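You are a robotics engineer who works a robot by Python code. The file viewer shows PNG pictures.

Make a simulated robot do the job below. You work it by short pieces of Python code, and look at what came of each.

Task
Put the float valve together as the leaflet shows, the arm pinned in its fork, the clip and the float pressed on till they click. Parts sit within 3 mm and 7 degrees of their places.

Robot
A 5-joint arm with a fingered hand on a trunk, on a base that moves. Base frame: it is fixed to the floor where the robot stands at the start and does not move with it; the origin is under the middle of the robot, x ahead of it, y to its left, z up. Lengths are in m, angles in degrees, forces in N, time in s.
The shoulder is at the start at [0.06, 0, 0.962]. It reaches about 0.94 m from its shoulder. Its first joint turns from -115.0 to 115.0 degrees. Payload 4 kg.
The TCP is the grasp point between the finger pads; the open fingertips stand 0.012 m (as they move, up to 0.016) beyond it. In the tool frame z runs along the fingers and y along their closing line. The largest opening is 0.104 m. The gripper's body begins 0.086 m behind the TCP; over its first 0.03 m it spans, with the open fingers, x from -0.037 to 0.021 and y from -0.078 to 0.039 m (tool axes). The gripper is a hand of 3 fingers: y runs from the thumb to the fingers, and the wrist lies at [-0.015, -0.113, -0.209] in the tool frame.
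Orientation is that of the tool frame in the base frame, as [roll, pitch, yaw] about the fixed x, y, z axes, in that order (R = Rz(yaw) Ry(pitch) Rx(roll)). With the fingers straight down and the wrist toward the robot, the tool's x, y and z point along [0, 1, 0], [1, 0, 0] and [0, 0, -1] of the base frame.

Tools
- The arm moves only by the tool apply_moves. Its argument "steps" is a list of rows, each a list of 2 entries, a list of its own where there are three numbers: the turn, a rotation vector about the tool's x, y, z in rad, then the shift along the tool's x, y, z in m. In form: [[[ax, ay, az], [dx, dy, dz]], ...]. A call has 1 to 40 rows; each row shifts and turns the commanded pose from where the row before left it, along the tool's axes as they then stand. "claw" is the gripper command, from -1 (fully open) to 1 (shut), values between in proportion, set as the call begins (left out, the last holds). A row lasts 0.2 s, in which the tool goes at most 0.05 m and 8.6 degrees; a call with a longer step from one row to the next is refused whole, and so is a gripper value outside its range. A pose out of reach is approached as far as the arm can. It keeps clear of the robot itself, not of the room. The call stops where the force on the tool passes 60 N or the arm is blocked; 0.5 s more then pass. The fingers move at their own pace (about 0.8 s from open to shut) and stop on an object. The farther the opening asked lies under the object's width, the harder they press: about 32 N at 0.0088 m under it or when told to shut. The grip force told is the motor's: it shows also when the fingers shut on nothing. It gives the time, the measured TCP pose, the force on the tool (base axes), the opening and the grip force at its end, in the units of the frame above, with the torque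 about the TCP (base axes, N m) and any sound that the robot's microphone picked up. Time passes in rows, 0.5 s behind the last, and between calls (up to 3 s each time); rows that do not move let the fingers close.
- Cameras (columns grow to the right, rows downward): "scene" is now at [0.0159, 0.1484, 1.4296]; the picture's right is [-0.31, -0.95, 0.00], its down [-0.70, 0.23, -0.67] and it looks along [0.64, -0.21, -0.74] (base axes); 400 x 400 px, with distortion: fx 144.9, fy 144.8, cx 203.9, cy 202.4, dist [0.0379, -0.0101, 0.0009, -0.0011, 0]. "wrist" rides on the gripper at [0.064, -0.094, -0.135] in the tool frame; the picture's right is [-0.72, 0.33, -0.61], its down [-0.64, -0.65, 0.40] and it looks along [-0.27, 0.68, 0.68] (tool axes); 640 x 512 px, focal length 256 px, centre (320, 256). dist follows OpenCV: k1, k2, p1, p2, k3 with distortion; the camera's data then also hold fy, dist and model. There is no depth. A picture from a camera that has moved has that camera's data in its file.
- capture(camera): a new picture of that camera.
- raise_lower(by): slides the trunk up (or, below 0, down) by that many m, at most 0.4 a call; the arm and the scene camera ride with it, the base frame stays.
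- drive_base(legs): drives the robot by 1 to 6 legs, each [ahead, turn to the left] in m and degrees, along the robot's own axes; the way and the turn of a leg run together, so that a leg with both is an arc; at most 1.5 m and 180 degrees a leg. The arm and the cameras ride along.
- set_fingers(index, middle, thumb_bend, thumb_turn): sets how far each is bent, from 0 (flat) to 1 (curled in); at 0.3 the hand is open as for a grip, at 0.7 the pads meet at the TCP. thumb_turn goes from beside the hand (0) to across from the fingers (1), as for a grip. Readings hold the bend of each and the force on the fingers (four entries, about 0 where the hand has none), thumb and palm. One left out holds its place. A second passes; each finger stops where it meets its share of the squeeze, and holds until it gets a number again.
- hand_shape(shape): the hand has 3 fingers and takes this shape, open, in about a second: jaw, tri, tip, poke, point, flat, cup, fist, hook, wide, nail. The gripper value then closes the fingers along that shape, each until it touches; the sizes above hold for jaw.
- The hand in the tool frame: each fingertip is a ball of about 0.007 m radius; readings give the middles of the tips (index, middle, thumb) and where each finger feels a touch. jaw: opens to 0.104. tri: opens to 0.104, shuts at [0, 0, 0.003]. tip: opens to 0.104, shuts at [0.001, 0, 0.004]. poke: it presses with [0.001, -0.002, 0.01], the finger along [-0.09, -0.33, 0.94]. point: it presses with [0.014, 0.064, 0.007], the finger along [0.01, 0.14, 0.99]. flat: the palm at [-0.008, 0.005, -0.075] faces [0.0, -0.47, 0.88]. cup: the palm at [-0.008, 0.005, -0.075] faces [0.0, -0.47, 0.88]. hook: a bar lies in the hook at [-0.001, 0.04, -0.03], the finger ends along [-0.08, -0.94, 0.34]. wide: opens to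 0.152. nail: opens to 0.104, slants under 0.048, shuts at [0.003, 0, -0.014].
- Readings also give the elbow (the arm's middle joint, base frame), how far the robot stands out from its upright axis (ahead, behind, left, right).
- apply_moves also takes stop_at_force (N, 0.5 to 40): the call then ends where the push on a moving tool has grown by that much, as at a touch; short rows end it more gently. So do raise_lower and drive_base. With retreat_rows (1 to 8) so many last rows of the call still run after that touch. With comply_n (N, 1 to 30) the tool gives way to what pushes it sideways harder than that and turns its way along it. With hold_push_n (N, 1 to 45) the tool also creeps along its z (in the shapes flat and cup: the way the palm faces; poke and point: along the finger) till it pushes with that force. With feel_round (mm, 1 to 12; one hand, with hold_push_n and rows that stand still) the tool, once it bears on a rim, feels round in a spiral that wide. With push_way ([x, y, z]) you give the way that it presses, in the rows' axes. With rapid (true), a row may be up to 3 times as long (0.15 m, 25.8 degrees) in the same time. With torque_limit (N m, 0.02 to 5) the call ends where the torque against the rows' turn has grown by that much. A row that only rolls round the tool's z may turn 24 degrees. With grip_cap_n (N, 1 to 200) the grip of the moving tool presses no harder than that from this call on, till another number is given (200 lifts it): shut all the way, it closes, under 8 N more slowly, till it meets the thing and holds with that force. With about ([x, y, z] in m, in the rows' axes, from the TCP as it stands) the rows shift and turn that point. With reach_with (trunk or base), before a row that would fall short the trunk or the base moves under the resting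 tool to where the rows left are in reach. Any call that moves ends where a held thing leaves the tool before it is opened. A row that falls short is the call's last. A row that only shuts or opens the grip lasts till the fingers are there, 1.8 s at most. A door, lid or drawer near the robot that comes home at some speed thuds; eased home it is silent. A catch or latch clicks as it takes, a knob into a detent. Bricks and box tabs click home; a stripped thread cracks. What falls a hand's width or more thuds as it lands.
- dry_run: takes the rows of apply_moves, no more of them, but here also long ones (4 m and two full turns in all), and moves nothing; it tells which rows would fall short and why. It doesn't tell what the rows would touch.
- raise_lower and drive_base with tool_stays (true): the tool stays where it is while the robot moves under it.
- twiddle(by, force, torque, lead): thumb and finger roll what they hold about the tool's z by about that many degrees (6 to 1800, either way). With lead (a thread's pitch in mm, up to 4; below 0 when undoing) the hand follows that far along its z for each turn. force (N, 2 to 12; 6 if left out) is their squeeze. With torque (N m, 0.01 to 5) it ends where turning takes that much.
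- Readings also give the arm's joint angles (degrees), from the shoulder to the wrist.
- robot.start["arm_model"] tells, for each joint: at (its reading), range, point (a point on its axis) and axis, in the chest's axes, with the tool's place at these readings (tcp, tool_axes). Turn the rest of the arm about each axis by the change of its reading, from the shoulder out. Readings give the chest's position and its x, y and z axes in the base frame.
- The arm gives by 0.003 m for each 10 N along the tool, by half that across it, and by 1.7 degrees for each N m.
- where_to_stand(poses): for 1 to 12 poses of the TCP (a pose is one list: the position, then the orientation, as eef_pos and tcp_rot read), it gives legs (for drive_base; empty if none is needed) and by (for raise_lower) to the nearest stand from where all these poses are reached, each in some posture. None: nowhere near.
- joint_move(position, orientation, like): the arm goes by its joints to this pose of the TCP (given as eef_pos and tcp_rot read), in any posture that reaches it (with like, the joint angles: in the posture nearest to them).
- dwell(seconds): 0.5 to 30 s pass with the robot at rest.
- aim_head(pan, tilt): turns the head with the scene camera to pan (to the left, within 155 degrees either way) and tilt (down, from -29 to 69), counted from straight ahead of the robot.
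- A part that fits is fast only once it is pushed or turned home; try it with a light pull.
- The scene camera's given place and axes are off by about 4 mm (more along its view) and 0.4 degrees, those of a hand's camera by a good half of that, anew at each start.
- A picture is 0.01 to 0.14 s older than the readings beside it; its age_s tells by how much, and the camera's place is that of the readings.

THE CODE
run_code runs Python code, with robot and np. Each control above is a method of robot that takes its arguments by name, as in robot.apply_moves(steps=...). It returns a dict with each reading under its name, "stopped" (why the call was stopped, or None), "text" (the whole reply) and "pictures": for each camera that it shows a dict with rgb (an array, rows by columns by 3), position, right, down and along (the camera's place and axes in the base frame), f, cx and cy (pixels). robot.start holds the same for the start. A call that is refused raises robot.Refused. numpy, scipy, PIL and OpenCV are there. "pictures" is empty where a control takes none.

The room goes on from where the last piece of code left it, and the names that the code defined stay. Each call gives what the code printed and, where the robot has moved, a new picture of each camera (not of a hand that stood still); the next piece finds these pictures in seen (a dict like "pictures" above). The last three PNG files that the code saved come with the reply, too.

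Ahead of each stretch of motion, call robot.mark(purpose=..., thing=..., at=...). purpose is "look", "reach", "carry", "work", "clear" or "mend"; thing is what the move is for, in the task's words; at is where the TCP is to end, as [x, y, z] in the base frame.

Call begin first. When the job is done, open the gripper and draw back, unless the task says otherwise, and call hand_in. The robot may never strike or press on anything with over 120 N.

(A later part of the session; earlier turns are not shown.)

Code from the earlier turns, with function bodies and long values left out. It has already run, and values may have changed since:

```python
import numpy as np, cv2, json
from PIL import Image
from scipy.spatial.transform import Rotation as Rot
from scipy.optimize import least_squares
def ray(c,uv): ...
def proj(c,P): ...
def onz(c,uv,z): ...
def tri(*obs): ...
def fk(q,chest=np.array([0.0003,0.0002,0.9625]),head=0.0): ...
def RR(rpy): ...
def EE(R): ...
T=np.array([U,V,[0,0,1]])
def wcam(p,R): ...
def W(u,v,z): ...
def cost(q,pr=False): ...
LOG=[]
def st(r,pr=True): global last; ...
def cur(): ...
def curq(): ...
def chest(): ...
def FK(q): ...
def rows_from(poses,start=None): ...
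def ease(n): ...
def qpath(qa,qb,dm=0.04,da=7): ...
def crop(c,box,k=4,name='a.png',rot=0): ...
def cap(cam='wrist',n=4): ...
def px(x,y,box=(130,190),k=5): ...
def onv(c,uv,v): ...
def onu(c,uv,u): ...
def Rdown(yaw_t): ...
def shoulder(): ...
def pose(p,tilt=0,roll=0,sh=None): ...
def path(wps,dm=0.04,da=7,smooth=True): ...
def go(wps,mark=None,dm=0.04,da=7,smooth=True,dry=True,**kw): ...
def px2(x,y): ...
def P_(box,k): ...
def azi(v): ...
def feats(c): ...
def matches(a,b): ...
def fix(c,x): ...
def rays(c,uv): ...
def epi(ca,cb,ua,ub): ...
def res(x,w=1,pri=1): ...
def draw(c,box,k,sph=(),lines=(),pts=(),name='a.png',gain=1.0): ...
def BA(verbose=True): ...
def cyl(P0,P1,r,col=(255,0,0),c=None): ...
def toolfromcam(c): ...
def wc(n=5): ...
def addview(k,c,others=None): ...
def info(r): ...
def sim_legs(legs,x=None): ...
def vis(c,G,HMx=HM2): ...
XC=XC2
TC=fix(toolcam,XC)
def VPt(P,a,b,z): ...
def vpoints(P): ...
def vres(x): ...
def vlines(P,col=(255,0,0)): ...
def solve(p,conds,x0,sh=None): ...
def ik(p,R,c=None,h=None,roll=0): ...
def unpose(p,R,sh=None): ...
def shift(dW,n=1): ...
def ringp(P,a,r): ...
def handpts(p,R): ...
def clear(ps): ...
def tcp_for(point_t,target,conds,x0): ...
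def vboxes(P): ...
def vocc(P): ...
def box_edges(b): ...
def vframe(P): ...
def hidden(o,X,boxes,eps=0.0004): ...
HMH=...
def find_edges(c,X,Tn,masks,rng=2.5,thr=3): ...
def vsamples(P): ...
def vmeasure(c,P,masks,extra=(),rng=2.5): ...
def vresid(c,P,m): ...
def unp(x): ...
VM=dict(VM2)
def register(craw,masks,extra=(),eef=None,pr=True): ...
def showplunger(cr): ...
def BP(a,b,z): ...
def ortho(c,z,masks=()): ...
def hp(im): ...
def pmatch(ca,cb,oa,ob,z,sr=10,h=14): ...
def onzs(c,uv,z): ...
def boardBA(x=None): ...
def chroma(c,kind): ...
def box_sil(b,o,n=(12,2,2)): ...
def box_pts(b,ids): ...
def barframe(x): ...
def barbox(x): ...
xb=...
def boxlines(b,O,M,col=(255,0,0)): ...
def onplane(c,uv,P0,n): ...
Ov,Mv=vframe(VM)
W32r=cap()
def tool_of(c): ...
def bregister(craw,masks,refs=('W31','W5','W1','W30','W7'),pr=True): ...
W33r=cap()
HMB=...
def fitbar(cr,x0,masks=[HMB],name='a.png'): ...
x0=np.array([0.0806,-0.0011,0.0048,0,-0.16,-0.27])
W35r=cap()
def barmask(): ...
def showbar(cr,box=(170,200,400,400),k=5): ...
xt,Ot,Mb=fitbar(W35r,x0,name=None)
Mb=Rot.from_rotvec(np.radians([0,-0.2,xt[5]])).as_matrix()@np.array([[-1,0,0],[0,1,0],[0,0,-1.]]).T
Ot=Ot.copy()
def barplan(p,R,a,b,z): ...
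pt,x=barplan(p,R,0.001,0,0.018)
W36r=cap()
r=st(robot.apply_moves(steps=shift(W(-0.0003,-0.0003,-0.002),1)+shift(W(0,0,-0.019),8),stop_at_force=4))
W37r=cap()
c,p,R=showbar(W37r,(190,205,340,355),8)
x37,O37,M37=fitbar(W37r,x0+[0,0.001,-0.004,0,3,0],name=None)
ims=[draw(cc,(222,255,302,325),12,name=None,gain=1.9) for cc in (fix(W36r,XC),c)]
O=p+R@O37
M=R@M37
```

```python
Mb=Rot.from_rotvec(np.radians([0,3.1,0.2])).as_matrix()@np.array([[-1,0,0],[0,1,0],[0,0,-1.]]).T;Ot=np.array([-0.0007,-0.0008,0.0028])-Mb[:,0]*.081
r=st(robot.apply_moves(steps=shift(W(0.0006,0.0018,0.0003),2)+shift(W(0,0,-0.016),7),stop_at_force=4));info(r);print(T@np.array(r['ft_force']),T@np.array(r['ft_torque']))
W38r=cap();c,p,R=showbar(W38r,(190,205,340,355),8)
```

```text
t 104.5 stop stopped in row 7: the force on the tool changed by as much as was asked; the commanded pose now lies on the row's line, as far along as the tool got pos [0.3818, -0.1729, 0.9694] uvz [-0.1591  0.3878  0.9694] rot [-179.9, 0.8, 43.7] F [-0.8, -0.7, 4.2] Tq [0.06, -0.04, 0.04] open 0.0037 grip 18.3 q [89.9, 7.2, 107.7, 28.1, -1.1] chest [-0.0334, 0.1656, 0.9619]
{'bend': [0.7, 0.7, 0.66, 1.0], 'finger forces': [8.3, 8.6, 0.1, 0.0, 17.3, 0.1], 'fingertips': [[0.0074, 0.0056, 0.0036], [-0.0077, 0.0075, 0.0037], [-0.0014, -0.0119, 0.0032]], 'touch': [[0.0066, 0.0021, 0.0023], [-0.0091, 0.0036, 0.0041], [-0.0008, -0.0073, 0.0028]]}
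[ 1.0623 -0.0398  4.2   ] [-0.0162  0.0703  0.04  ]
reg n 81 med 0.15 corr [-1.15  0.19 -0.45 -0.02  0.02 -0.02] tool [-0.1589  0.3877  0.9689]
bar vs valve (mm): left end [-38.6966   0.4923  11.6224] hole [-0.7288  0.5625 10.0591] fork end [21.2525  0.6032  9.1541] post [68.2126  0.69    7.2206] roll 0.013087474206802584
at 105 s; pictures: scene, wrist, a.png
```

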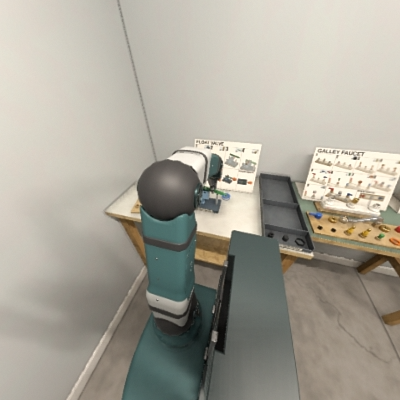

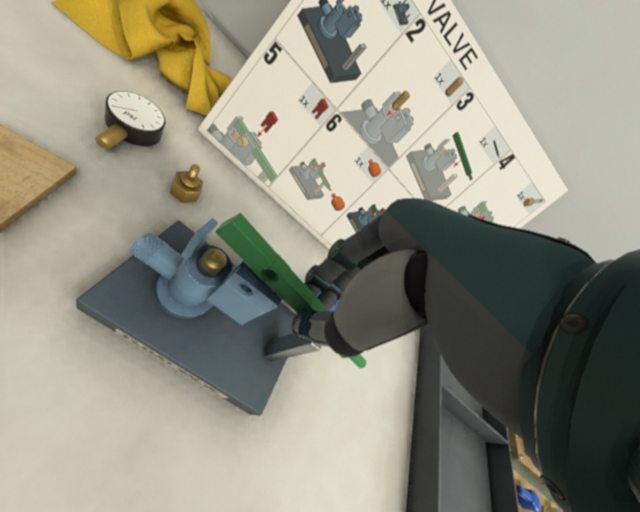

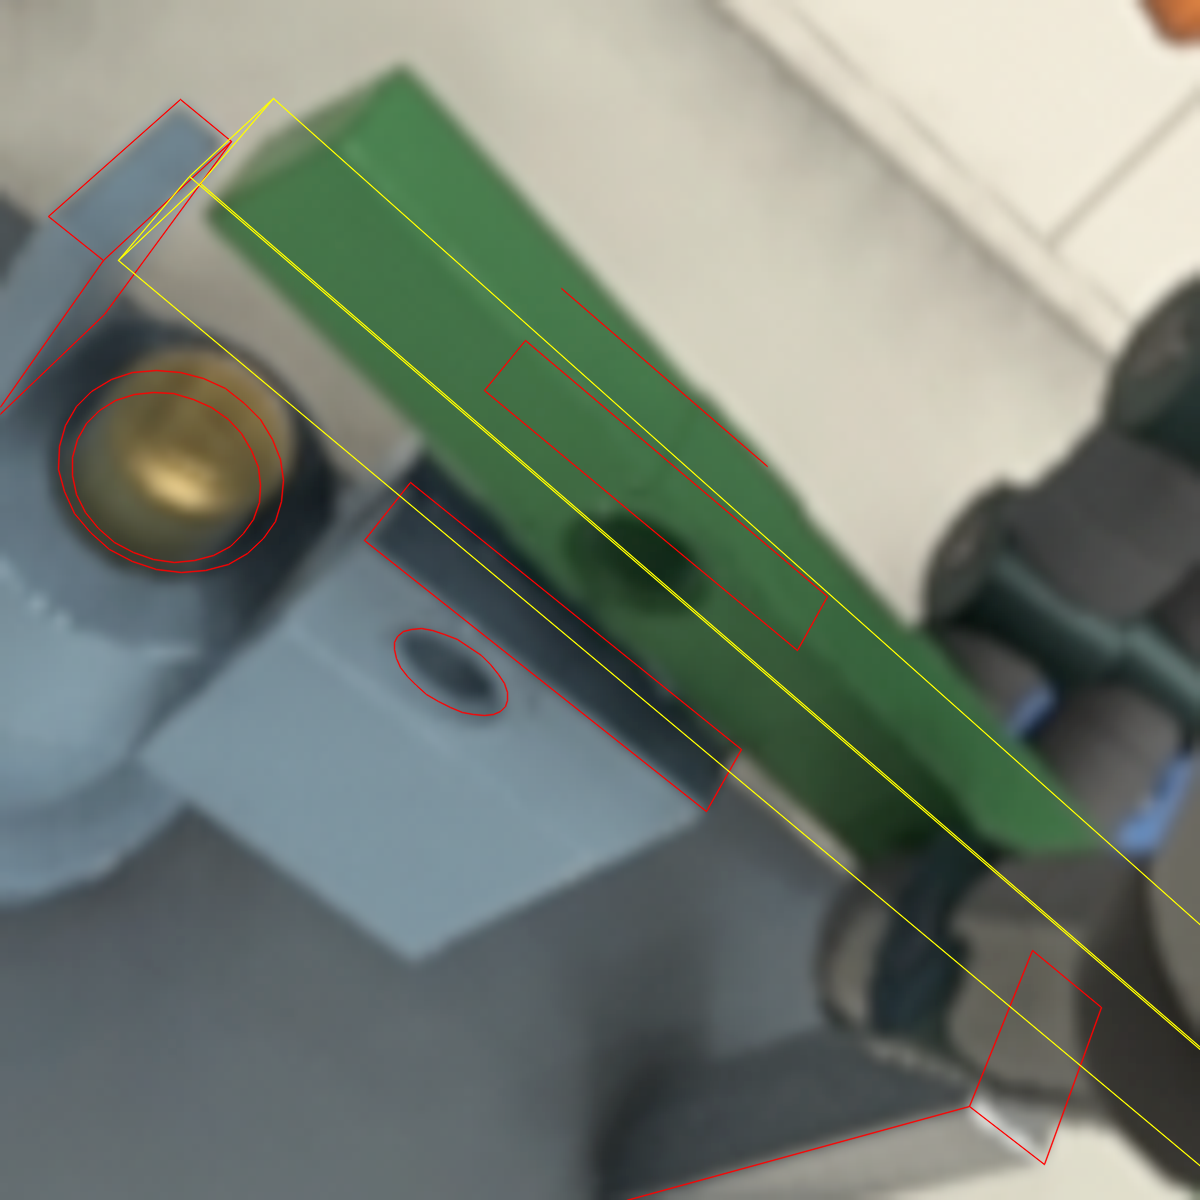

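```python
Image.fromarray(np.hstack([draw(dict(TC,rgb=cc['rgb']),(198,208,278,298),8,name=None,gain=1.5) for cc in (W32r,W33r,W36r)])).save('a.png')
crop(W38r,(205,205,305,315),11,'b.png')
for l in LOG[-8:]: print(l['time'],l['fingertips'],l.get('touch'))
```

```text
91.5 [[0.0077, 0.0243, 0.0044], [-0.0085, 0.0241, 0.004], [0.0, -0.025, 0.0029]] None
94.2 [[0.0075, 0.0074, 0.0041], [-0.0093, 0.0068, 0.0035], [-0.0004, -0.0122, 0.0025]] [[0.0087, 0.0034, 0.0037], [-0.0086, 0.0025, 0.0034], [0.0005, -0.0068, 0.0024]]
95.4 [[0.0075, 0.0074, 0.0041], [-0.0093, 0.0068, 0.0035], [-0.0004, -0.0122, 0.0025]] [[0.0075, 0.0029, 0.0039], [-0.0088, 0.0031, 0.0038], [0.0002, -0.0068, 0.0036]]
97.9 [[0.0064, 0.007, 0.0045], [-0.0093, 0.0068, 0.0035], [-0.0004, -0.0122, 0.0025]] [[0.0072, 0.0031, 0.0034], [-0.0088, 0.003, 0.0029], [-0.0005, -0.0075, 0.0035]]
99.8 [[0.0064, 0.007, 0.0045], [-0.0093, 0.0068, 0.0035], [-0.0004, -0.0122, 0.0025]] [[0.0082, 0.0024, 0.0042], [-0.0091, 0.0034, 0.003], [-0.0008, -0.0067, 0.0035]]
100.9 [[0.0064, 0.007, 0.0045], [-0.0093, 0.0068, 0.0035], [-0.0004, -0.0122, 0.0025]] [[0.0077, 0.003, 0.0046], [-0.0088, 0.0027, 0.0032], [-0.0003, -0.007, 0.0036]]
102.6 [[0.0064, 0.007, 0.0045], [-0.0093, 0.0068, 0.0035], [-0.0014, -0.0119, 0.0032]] [[0.0074, 0.0031, 0.0036], [-0.009, 0.0034, 0.0034], [-0.0013, -0.0077, 0.0024]]
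104.5 [[0.0074, 0.0056, 0.0036], [-0.0077, 0.0075, 0.0037], [-0.0014, -0.0119, 0.0032]] [[0.0066, 0.0021, 0.0023], [-0.0091, 0.0036, 0.0041], [-0.0008, -0.0073, 0.0028]]
at 105 s; pictures: a.png, b.png
```

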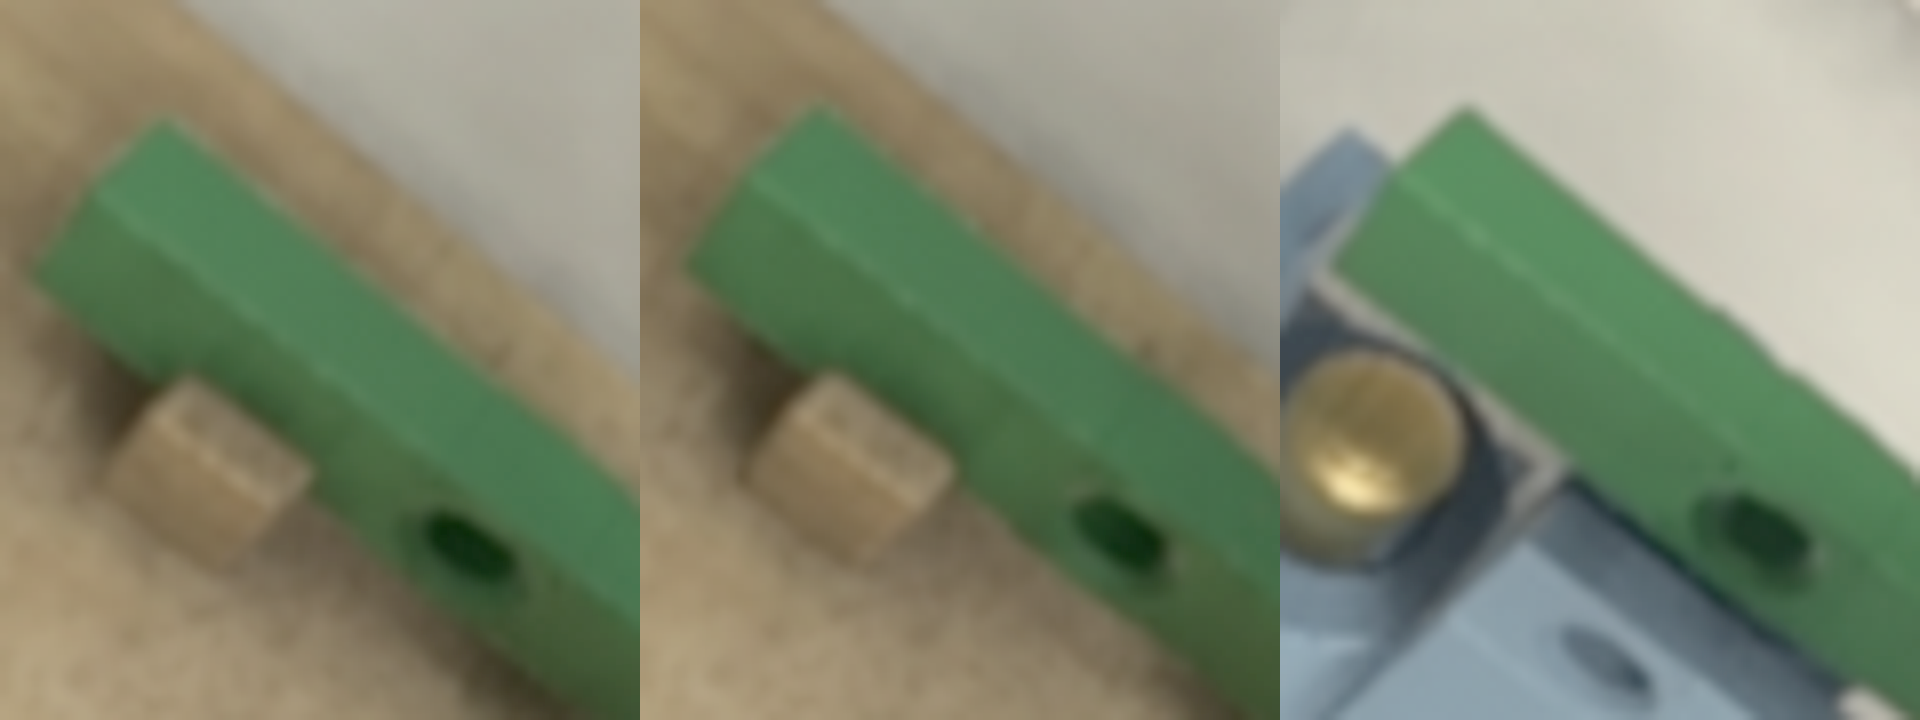

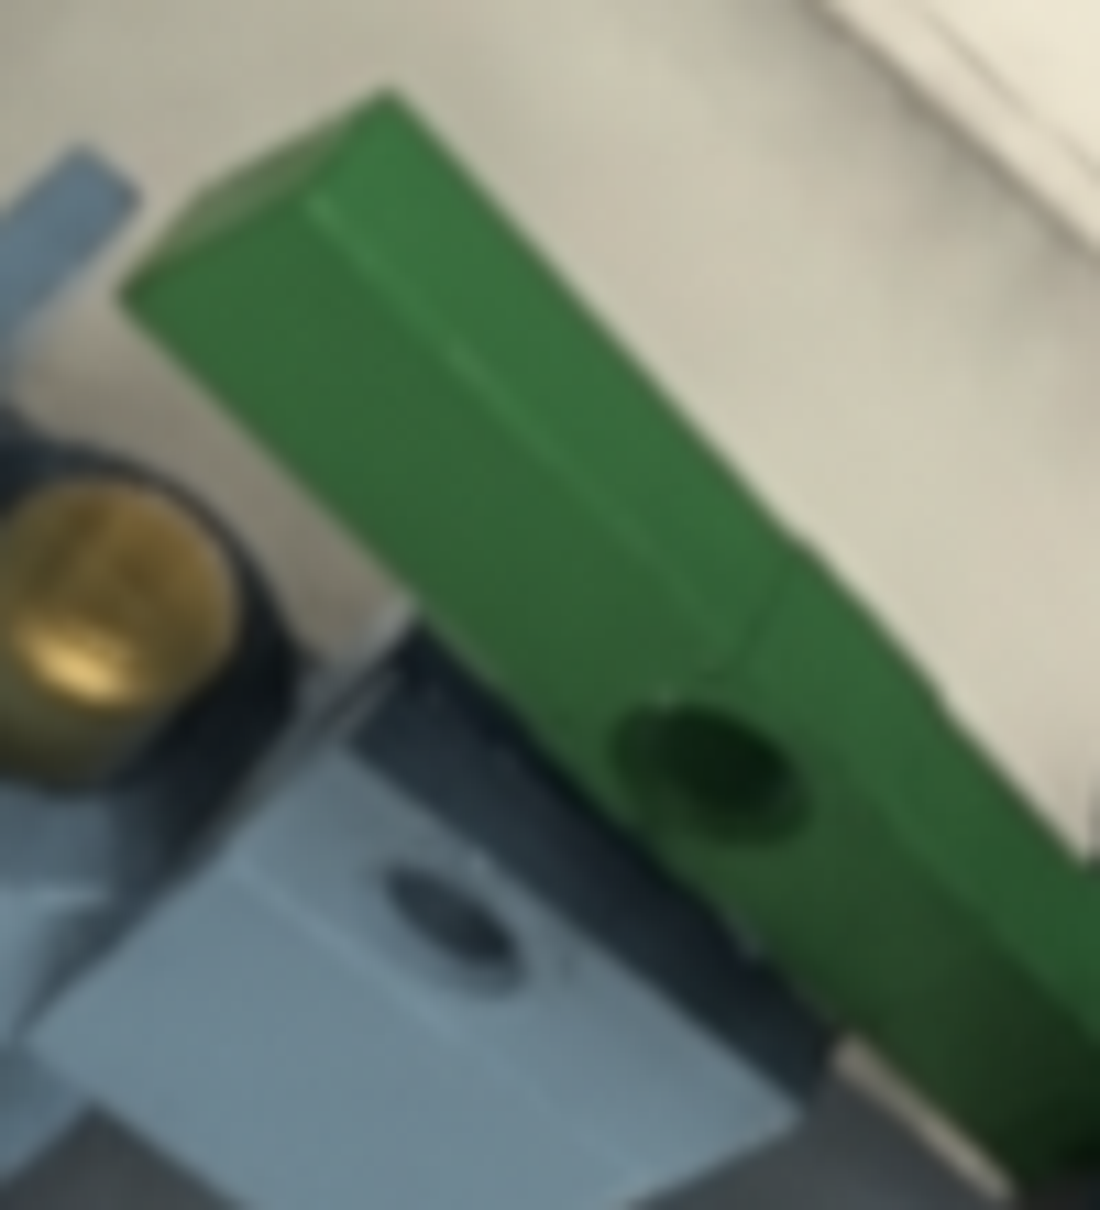

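```python
NB=np.array([[-1,0,0],[0,1,0],[0,0,-1.]]).T
def fitbar2(cr,x0,pts,masks=[HMB],G=(-0.0008,-0.001,0.0035),sg=(0.002,0.001,0.0015),yawp=(0.2,1.0),name=None,box=(195,205,395,385),k=6):
    tc=dict(TC,rgb=cr['rgb']);fr=lambda x:(x[:3],Rot.from_euler('xyz',x[3:],degrees=True).as_matrix()@NB);x=np.array(x0,float);b=barbox(xb)
    L=dict(FB=(0,b[2],b[4]),FT=(0,b[2],b[5]),BT=(0,b[3],b[5]),BB=(0,b[3],b[4]),H=(.038,b[2],0),tip=(.157,0,0))
    ids=[]
    for rg in (0,3,2):
        O,M=fr(x)
        if rg:
            ids,Tn=box_sil(b,M.T@(tc['position']-O),(40,3,4));X=box_pts(b,ids);ok,e,n,w=find_edges(chroma(tc,'green'),O+X@M.T,Tn@M.T,masks,rg,8);ok&=(np.abs(X[:,0]-.038)>.007)&(X[:,0]>0.001);ids=[i for i,a in zip(ids,ok) if a];e,n=e[ok],n[ok]
        def f(x):
            O,M=fr(x);g=O+M[:,0]*0.081;r=[(g-G)/sg,[(x[5]-yawp[0])/yawp[1]]]+[(proj(tc,O+M@L[a])[0]-uv)/0.4 for a,uv in pts.items()]
            if ids: r.append(np.sum((proj(tc,O+box_pts(b,ids)@M.T)-e)*n,1)/0.6)
            return np.concatenate(r)
        r=least_squares(f,x,x_scale=[.001]*3+[.3]*3,loss='soft_l1');x=r.x
    O,M=fr(x);print('bar: grip point',(O+M[:,0]*.081)*1e3,'roll,pitch,yaw',x[3:],'sd',np.sqrt(np.diag(np.linalg.inv(r.jac.T@r.jac)))[3:],'cost',round(r.cost,1))
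    if name: draw(tc,box,k,lines=boxlines(b,O,M)+cyl(O+M[:,0]*.138,O+M[:,0]*.158,0.004,c=tc),name=name,gain=1.3)
    return x,O,M
xb[8]=0.007
g8=P_((198,208),8);g11=P_((205,205),11)
fitbar2(W32r,x0,dict(FB=g8(30,272),FT=g8(98,186),BT=g8(165,115),H=g8(465,553)),[HMH])
fitbar2(W33r,x0,dict(FB=g8(45,264),FT=g8(112,177),BT=g8(180,100),H=g8(482,540)))
fitbar2(W36r,x0,dict(FB=g8(52,262),FT=g8(122,172),BT=g8(190,102),H=g8(475,540)))
x38,O38,M38=fitbar2(W38r,x0,dict(FB=g11(118,293),FT=g11(308,197),BT=g11(392,87),BB=g11(205,190),H=g11(708,773)),name='a.png')
def barrel(p,R,Ot,Mb):
    O=p+R@Ot;M=R@Mb;f=lambda a,b=0,z=0:((Mv.T@(O+M@[a,b,z]-Ov)-[0,0,VM['zh']])*1e3).round(1)
    print('left',f(0),'hole',f(.038),'at .06: front-bottom',f(.06,-.005,-.007),'back-bottom',f(.06,.005,-.007),'back-top',f(.06,.005,.007),'post',f(.107),'roll',np.degrees(np.arcsin((Mv.T@M)[2,1])).round(1))
barrel(p,R,O38,M38)
```

```text
bar: grip point [-0.6084 -0.8599  4.8353] roll,pitch,yaw [-1.1936 -0.3363  0.0689] sd [1.6803 1.0152 0.6572] cost 18.3
bar: grip point [-0.7749  0.3262  4.8046] roll,pitch,yaw [ 2.1339  0.3914 -0.0398] sd [1.9362 0.7651 0.4509] cost 16.8
bar: grip point [-1.1106  0.4631  4.8884] roll,pitch,yaw [-3.9489  0.0789  0.399 ] sd [1.7912 0.8786 0.489 ] cost 19.8
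bar: grip point [-3.1787  0.3195  3.6303] roll,pitch,yaw [ 5.0391 13.7031 -1.6549] sd [1.641  1.077  0.8708] cost 18.4
left [-34.2  -0.9  25.7] hole [ 2.8  0.3 17.1] at .06: front-bottom [23.  -4.6  5.8] back-bottom [22.5  5.4  5. ] back-top [25.5  6.7 18.6] post [70.   2.6  1.7] roll -4.9
at 105 s; pictures: a.png
```

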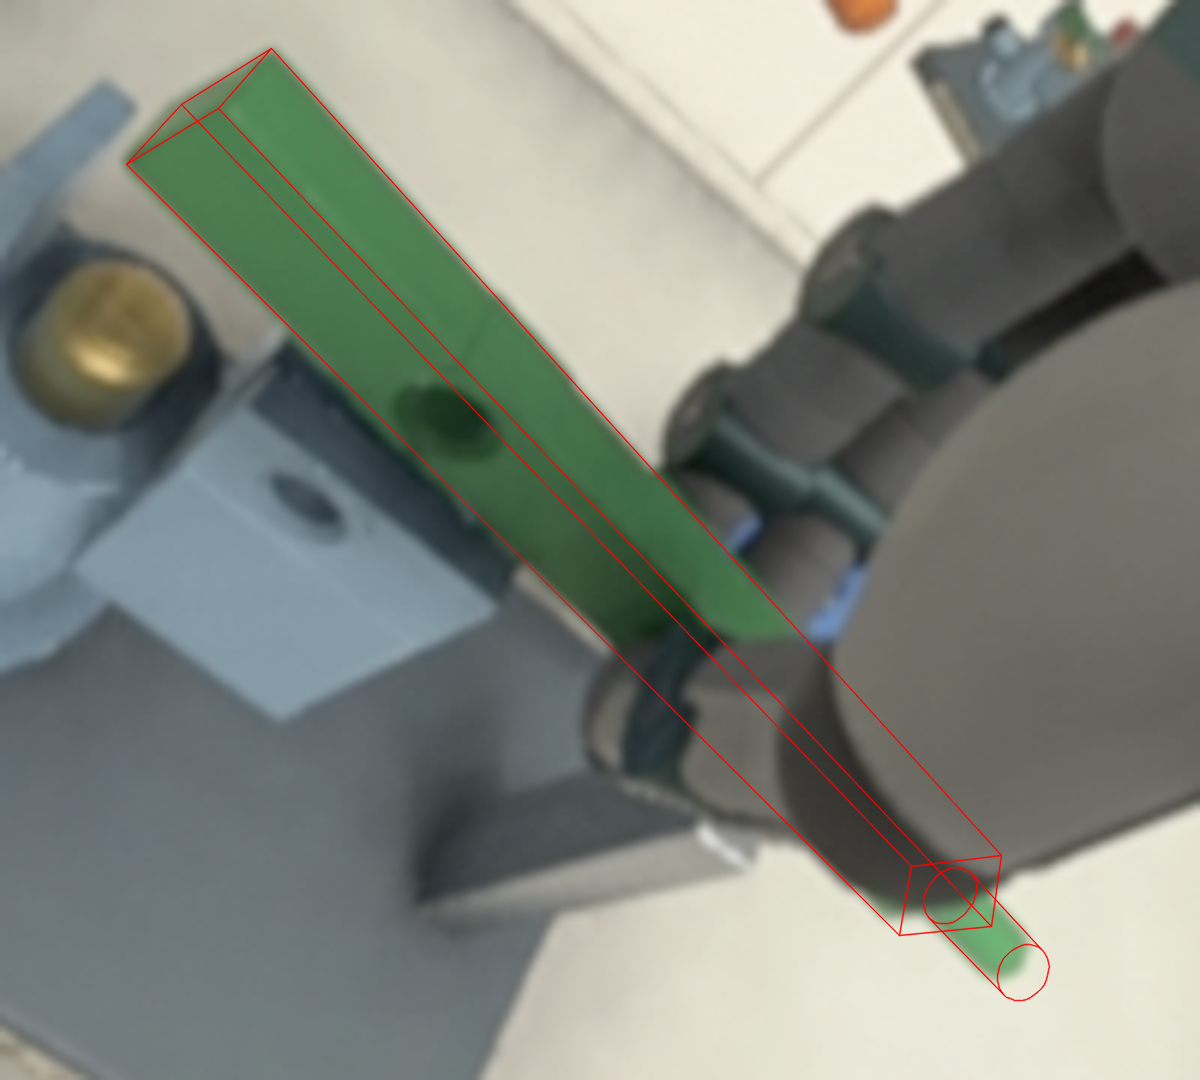

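```python
Image.fromarray(np.hstack([draw(dict(TC,rgb=cc['rgb']),(340,335,395,385),11,name=None,gain=1.2) for cc in (W32r,W36r,W38r)])).save('b.png')
P38=dict(FB=g11(118,293),FT=g11(308,197),BT=g11(392,87),BB=g11(205,190),H=g11(708,773),tip=(362.3,364.3))
x38,O38,M38=fitbar2(W38r,x38,P38,sg=(0.004,0.002,0.004),yawp=(0,2),name='a.png');barrel(p,R,O38,M38)
b=barbox(xb)
for a,L in dict(FB=(0,b[2],b[4]),FT=(0,b[2],b[5]),BT=(0,b[3],b[5]),BB=(0,b[3],b[4]),H=(.038,b[2],0),tip=(.157,0,0)).items(): print(a,proj(TC,O38+M38@L)[0]-P38[a])
```

```text
bar: grip point [-2.8408  1.3228  5.1326] roll,pitch,yaw [ 6.4008 14.6821 -2.2742] sd [1.4235 0.4063 0.3343] cost 15.6
left [-34.1  -0.8  25.5] hole [ 2.7  0.9 16.3] at .06: front-bottom [22.8 -4.   4.8] back-bottom [22.   6.   3.8] back-top [25.3  7.7 17.3] post [69.6  3.9 -0.3] roll -6.2
FB [0.3657 0.6507]
FT [-1.0117  0.0213]
BT [-0.365  0.103]
BB [1.1242 0.1071]
H [-0.5308 -1.1192]
tip [ 0.022  -0.0553]
at 105 s; pictures: b.png, a.png
```

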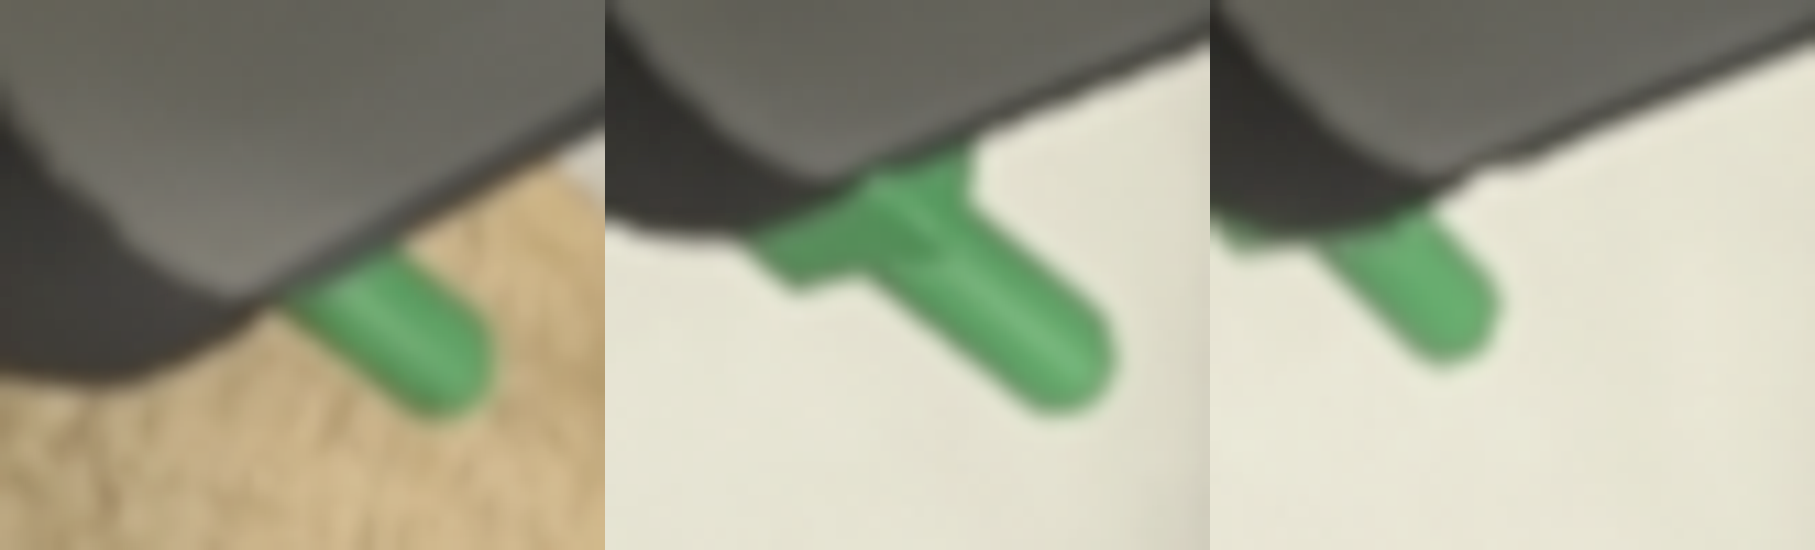

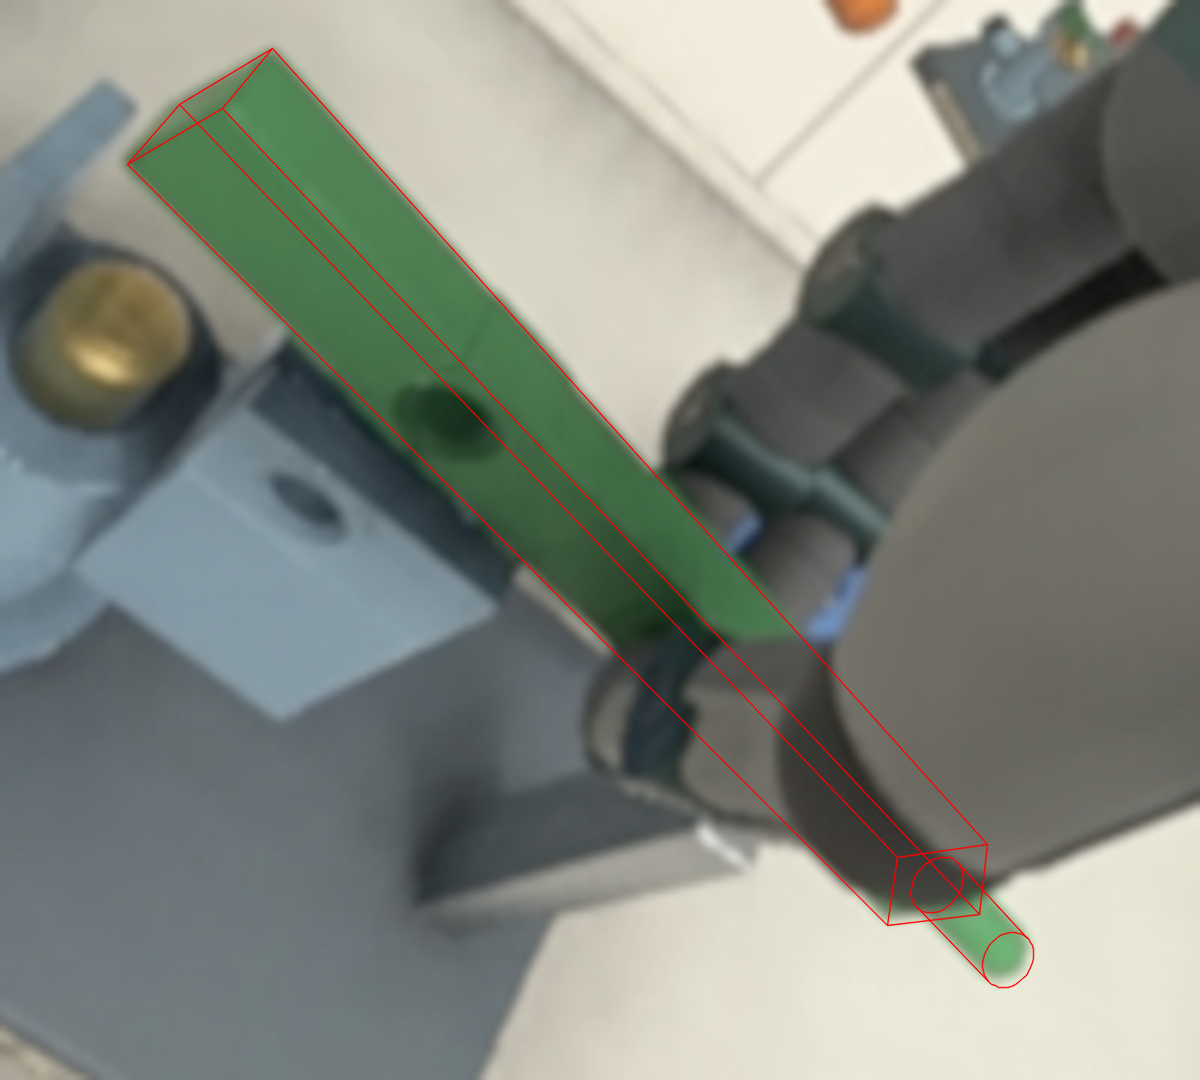

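```python
P38['tip']=(361.5,363.6)
def fitbar3(cr,x0,pts,G,sg,extra=None,masks=[HMB],name=None,tipa=.1555):
    tc=dict(TC,rgb=cr['rgb']);fr=lambda x:(x[:3],Rot.from_euler('xyz',x[3:],degrees=True).as_matrix()@NB);x=np.array(x0,float);b=barbox(xb)
    L=dict(FB=(0,b[2],b[4]),FT=(0,b[2],b[5]),BT=(0,b[3],b[5]),BB=(0,b[3],b[4]),H=(.038,b[2],0),tip=(tipa,0,0));ids=[]
    for rg in (0,3,2):
        O,M=fr(x)
        if rg:
            ids,Tn=box_sil(b,M.T@(tc['position']-O),(30,3,4));X=box_pts(b,ids);ok,e,n,w=find_edges(tc,O+X@M.T,Tn@M.T,masks,rg,8);ok&=(np.abs(X[:,0]-.038)>.007)&(X[:,0]>0.001);ids=[i for i,a in zip(ids,ok) if a];e,n=e[ok],n[ok]
        def f(x):
            O,M=fr(x);g=O+M[:,0]*0.081;r=[(g-G)/sg]+[(proj(tc,O+M@L[a])[0]-uv)/0.4 for a,uv in pts.items()]
            if ids: r.append(np.sum((proj(tc,O+box_pts(b,ids)@M.T)-e)*n,1)/1.0)
            if extra: r.append(extra(O,M))
            return np.concatenate(r)
        r=least_squares(f,x,x_scale=[.001]*3+[.3]*3);x=r.x
    O,M=fr(x);print('bar: grip point',(O+M[:,0]*.081)*1e3,'roll,pitch,yaw',x[3:],'sd',np.sqrt(np.diag(np.linalg.inv(r.jac.T@r.jac)))[3:],'cost',round(r.cost,1))
    if name: draw(tc,(195,205,395,385),6,lines=boxlines(b,O,M)+cyl(O+M[:,0]*.138,O+M[:,0]*.158,0.004,c=tc),name=name,gain=1.3)
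    return x,O,M
Gz=np.array([-0.001,0,0.004]);loose=np.array([.005,.005,.005])
fitbar3(W32r,x0,dict(FB=g8(30,272),FT=g8(98,186),BT=g8(165,115),H=g8(465,553),tip=(380,368.2)),Gz,loose,masks=[HMH])
fitbar3(W36r,x0,dict(FB=g8(52,262),FT=g8(122,172),BT=g8(190,102),H=g8(475,540),tip=(381.4,367.9)),Gz,loose)
x38,O38,M38=fitbar3(W38r,x38,P38,Gz,loose);barrel(p,R,O38,M38)
def oncheek(O,M):
    A=Mv.T@(p+R@(O+M@[0,-.005,-.007])-Ov);d=Mv.T@R@M[:,0];B=A+d*(VM['fr']-A[0])/d[0];return [(B[2]-VM['zt'])/0.0003]
x38,O38,M38=fitbar3(W38r,x38,P38,Gz,loose,extra=oncheek);barrel(p,R,O38,M38)
robot.mark(purpose='mend',thing='arm',at=(cur()[0]+[0,0,.004]).tolist())
r=st(robot.apply_moves(steps=shift(W(0,0,0.005),2)));info(r);print(T@np.array(r['ft_force']))
W39r=cap();c,p,R=register(W39r,[HMB,np.float32([(212,222),(243,208),(330,300),(300,322)])],eef=cur())
crop(W39r,(205,205,305,315),11,'a.png');crop(W39r,(340,335,395,385),11,'b.png')
```

```text
bar: grip point [-0.7422 -1.5199  3.8595] roll,pitch,yaw [ 3.1978 -0.6604  0.5181] sd [1.5376 0.4465 0.2967] cost 12.1
bar: grip point [-1.1471 -0.1182  3.7351] roll,pitch,yaw [ 5.383  -1.2424  1.2586] sd [1.4504 0.4453 0.3035] cost 12.8
bar: grip point [-2.5991 -0.3413  3.1553] roll,pitch,yaw [ 7.9323 15.7765 -2.9875] sd [0.9903 0.295  0.254 ] cost 5.4
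left [-34.   -3.4  29. ] hole [ 2.7 -1.3 19.1] at .06: front-bottom [22.6 -6.1  7.4] back-bottom [21.7  3.8  6. ] back-top [25.2  6.  19.4] post [69.2  2.6  1.2] roll -7.7
bar: grip point [-2.6025 -0.3191  3.1879] roll,pitch,yaw [ 7.9392 15.7633 -2.9757] sd [0.986  0.2217 0.1836] cost 5.4
left [-34.   -3.3  28.9] hole [ 2.7 -1.2 19.1] at .06: front-bottom [22.6 -6.   7.3] back-bottom [21.7  3.8  6. ] back-top [25.2  6.  19.4] post [69.2  2.6  1.2] roll -7.7
t 105.5 stop None pos [0.3827, -0.1743, 0.9725] uvz [-0.1588  0.3894  0.9725] rot [-180.0, 0.8, 43.8] F [-0.1, -0.1, -0.2] Tq [0.0, 0.03, 0.01] open 0.004 grip 17.8 q [90.0, 7.0, 107.4, 28.6, -1.3] chest [-0.0331, 0.1657, 0.9619]
{'bend': [0.7, 0.7, 0.66, 1.0], 'finger forces': [8.3, 8.6, 0.0, 0.0, 17.0, 0.0], 'fingertips': [[0.0074, 0.0056, 0.0036], [-0.0077, 0.0076, 0.0031], [-0.0014, -0.0119, 0.0032]], 'touch': [[0.0072, 0.0018, 0.0044], [-0.0078, 0.002, 0.0031], [-0.0005, -0.0081, 0.0028]]}
[ 0.1414  0.0041 -0.2   ]
reg n 105 med 0.16 corr [-2.1   0.3  -0.44  0.01  0.09 -0.05] tool [-0.1584  0.3881  0.9721]
at 105 s; pictures: scene, wrist, a.png, b.png
```

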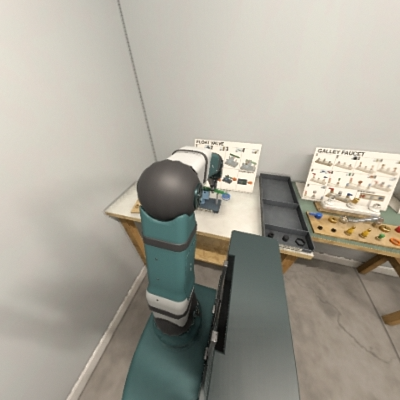

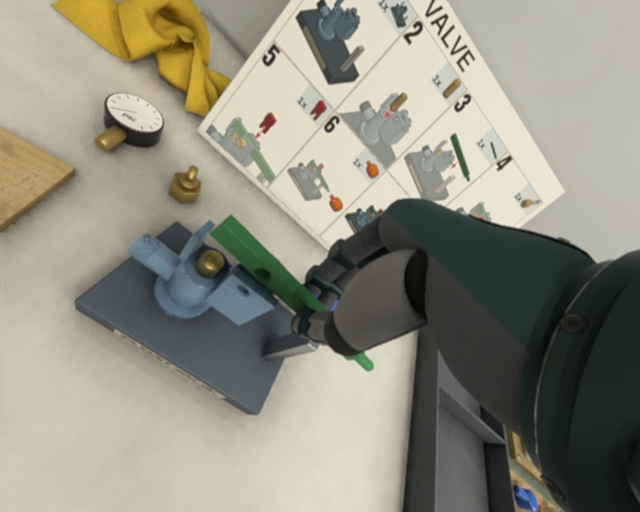

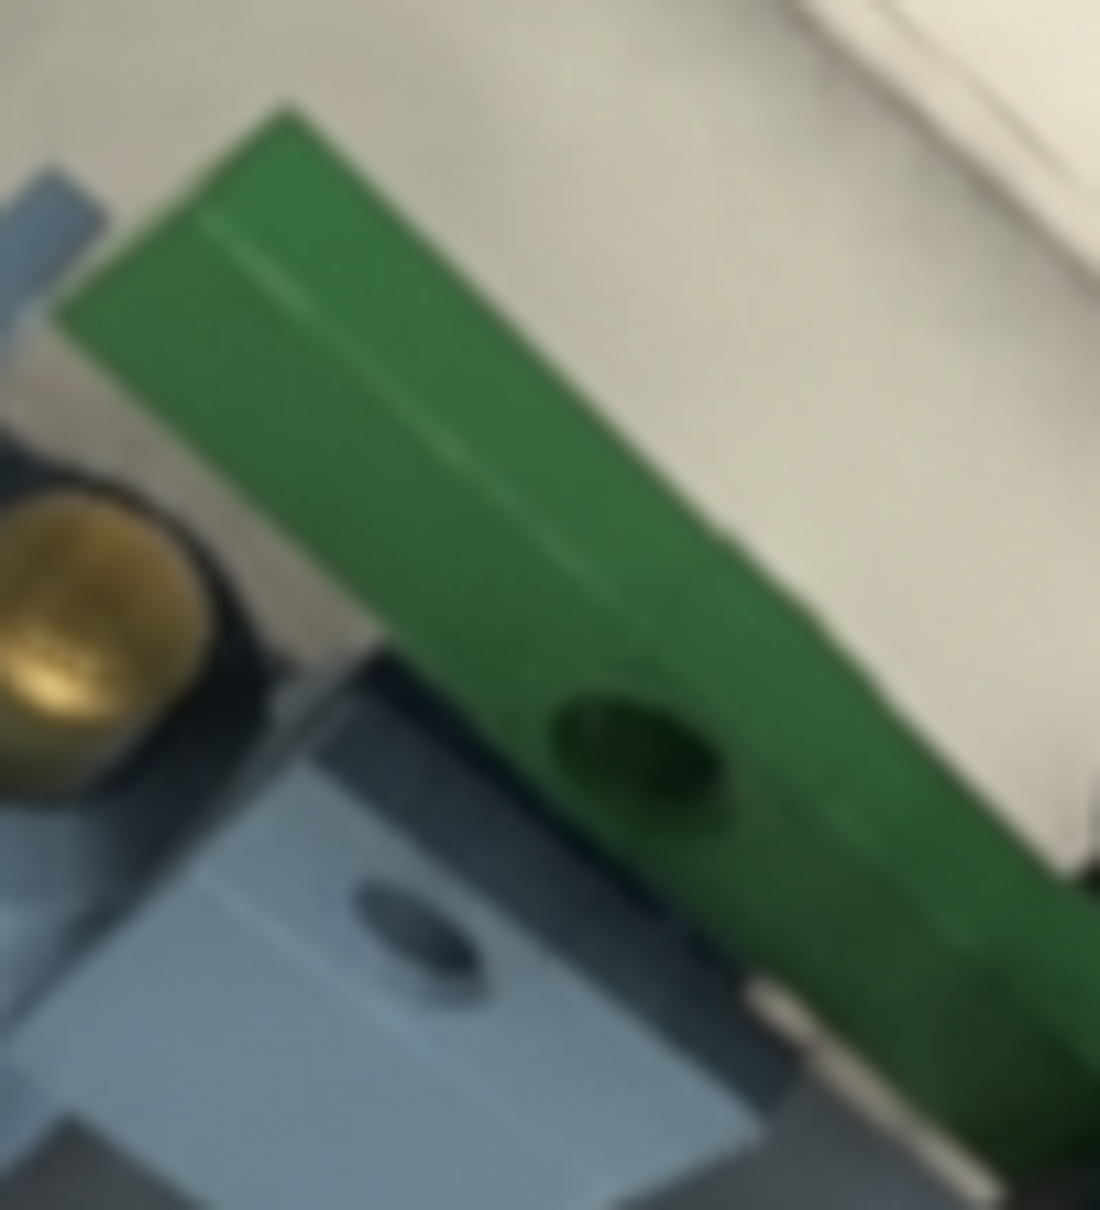

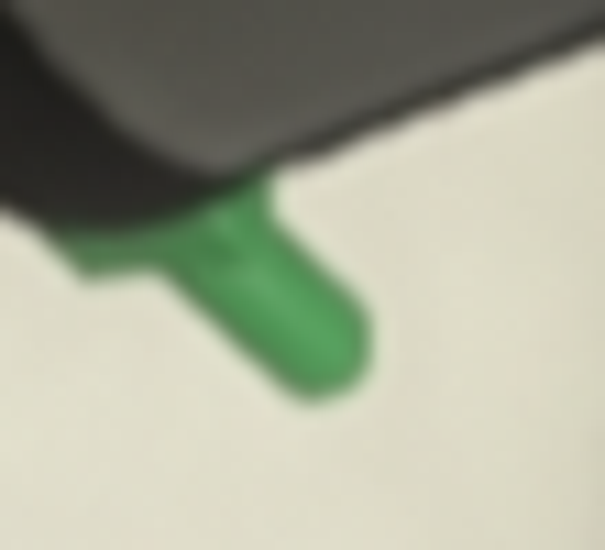

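```python
gt=P_((340,335),11)
x39,O39,M39=fitbar3(W39r,x38,dict(FB=g11(50,315),FT=g11(200,207),BT=g11(288,98),H=g11(640,765),tip=gt(318,348)),Gz,loose,name='a.png');barrel(p,R,O39,M39)
print(T@p,T@cur()[0])
```

```text
bar: grip point [-1.6697 -0.3407  3.4963] roll,pitch,yaw [ 5.2294  9.0976 -0.7923] sd [1.4391 0.3829 0.2848] cost 7.5
left [-36.4  -0.1  22.4] hole [ 1.2  0.7 17. ] at .06: front-bottom [22.2 -4.5  7.4] back-bottom [21.8  5.4  6.5] back-top [23.8  6.7 20.2] post [69.5  2.   7.1] roll -5.2
[-0.1584  0.3881  0.9721] [-0.1588  0.3894  0.9725]
at 105 s; pictures: a.png
```

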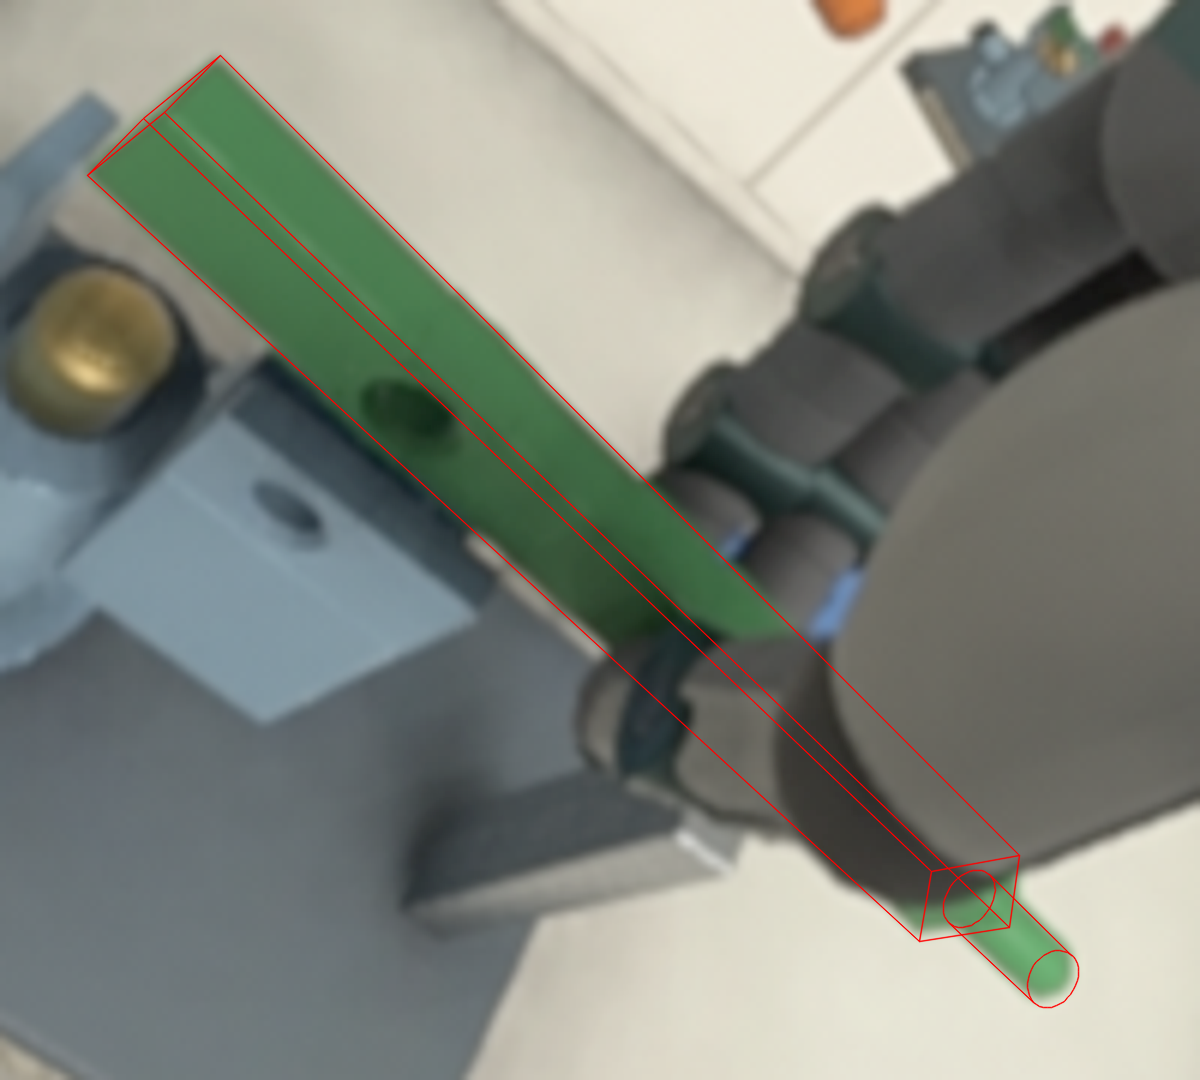

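```python
robot.mark(purpose='carry',thing='arm',at=(cur()[0]-[0,0,.012]).tolist())
r=st(robot.apply_moves(steps=shift(W(0,-0.0001,-0.0075),4),stop_at_force=3));info(r);print(T@np.array(r['ft_force']),T@np.array(r['ft_torque']))
BMK=np.float32([(200,235),(232,208),(330,300),(300,322)])
W40r=cap();c,p,R=register(W40r,[HMB,BMK],eef=cur());barrel(p,R,O39,M39)
draw(c,(190,205,340,355),8,lines=vlines(VM)+boxlines(barbox(xb),p+R@O39,R@M39,(255,255,0)),gain=1.3);
```

```text
t 106.7 stop None pos [0.3817, -0.1724, 0.9656] uvz [-0.1593  0.3873  0.9656] rot [180.0, 0.7, 43.6] F [-0.2, -0.8, 0.7] Tq [0.04, -0.02, 0.01] open 0.004 grip 18.0 q [89.9, 7.3, 108.1, 27.6, -1.2] chest [-0.0332, 0.1657, 0.962]
{'bend': [0.7, 0.7, 0.66, 1.0], 'finger forces': [9.0, 8.1, 0.0, 0.1, 16.9, 0.0], 'fingertips': [[0.0063, 0.0066, 0.0049], [-0.0077, 0.0076, 0.0031], [-0.0014, -0.0119, 0.0032]], 'touch': [[0.0067, 0.0023, 0.0037], [-0.008, 0.0024, 0.0029], [0.0003, -0.0079, 0.0034]]}
[0.6945 0.4447 0.7   ] [-0.0154  0.042   0.01  ]
reg n 75 med 0.13 corr [-0.09 -0.57 -0.66  0.01 -0.03  0.04] tool [-0.1589  0.3877  0.9658]
left [-36.8  -0.4  16.3] hole [ 0.8  0.3 10.8] at .06: front-bottom [21.7 -5.   1.2] back-bottom [21.4  5.   0.3] back-top [23.4  6.3 14.1] post [69.   1.5  0.8] roll -5.3
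at 107 s; pictures: scene, wrist, a.png
```

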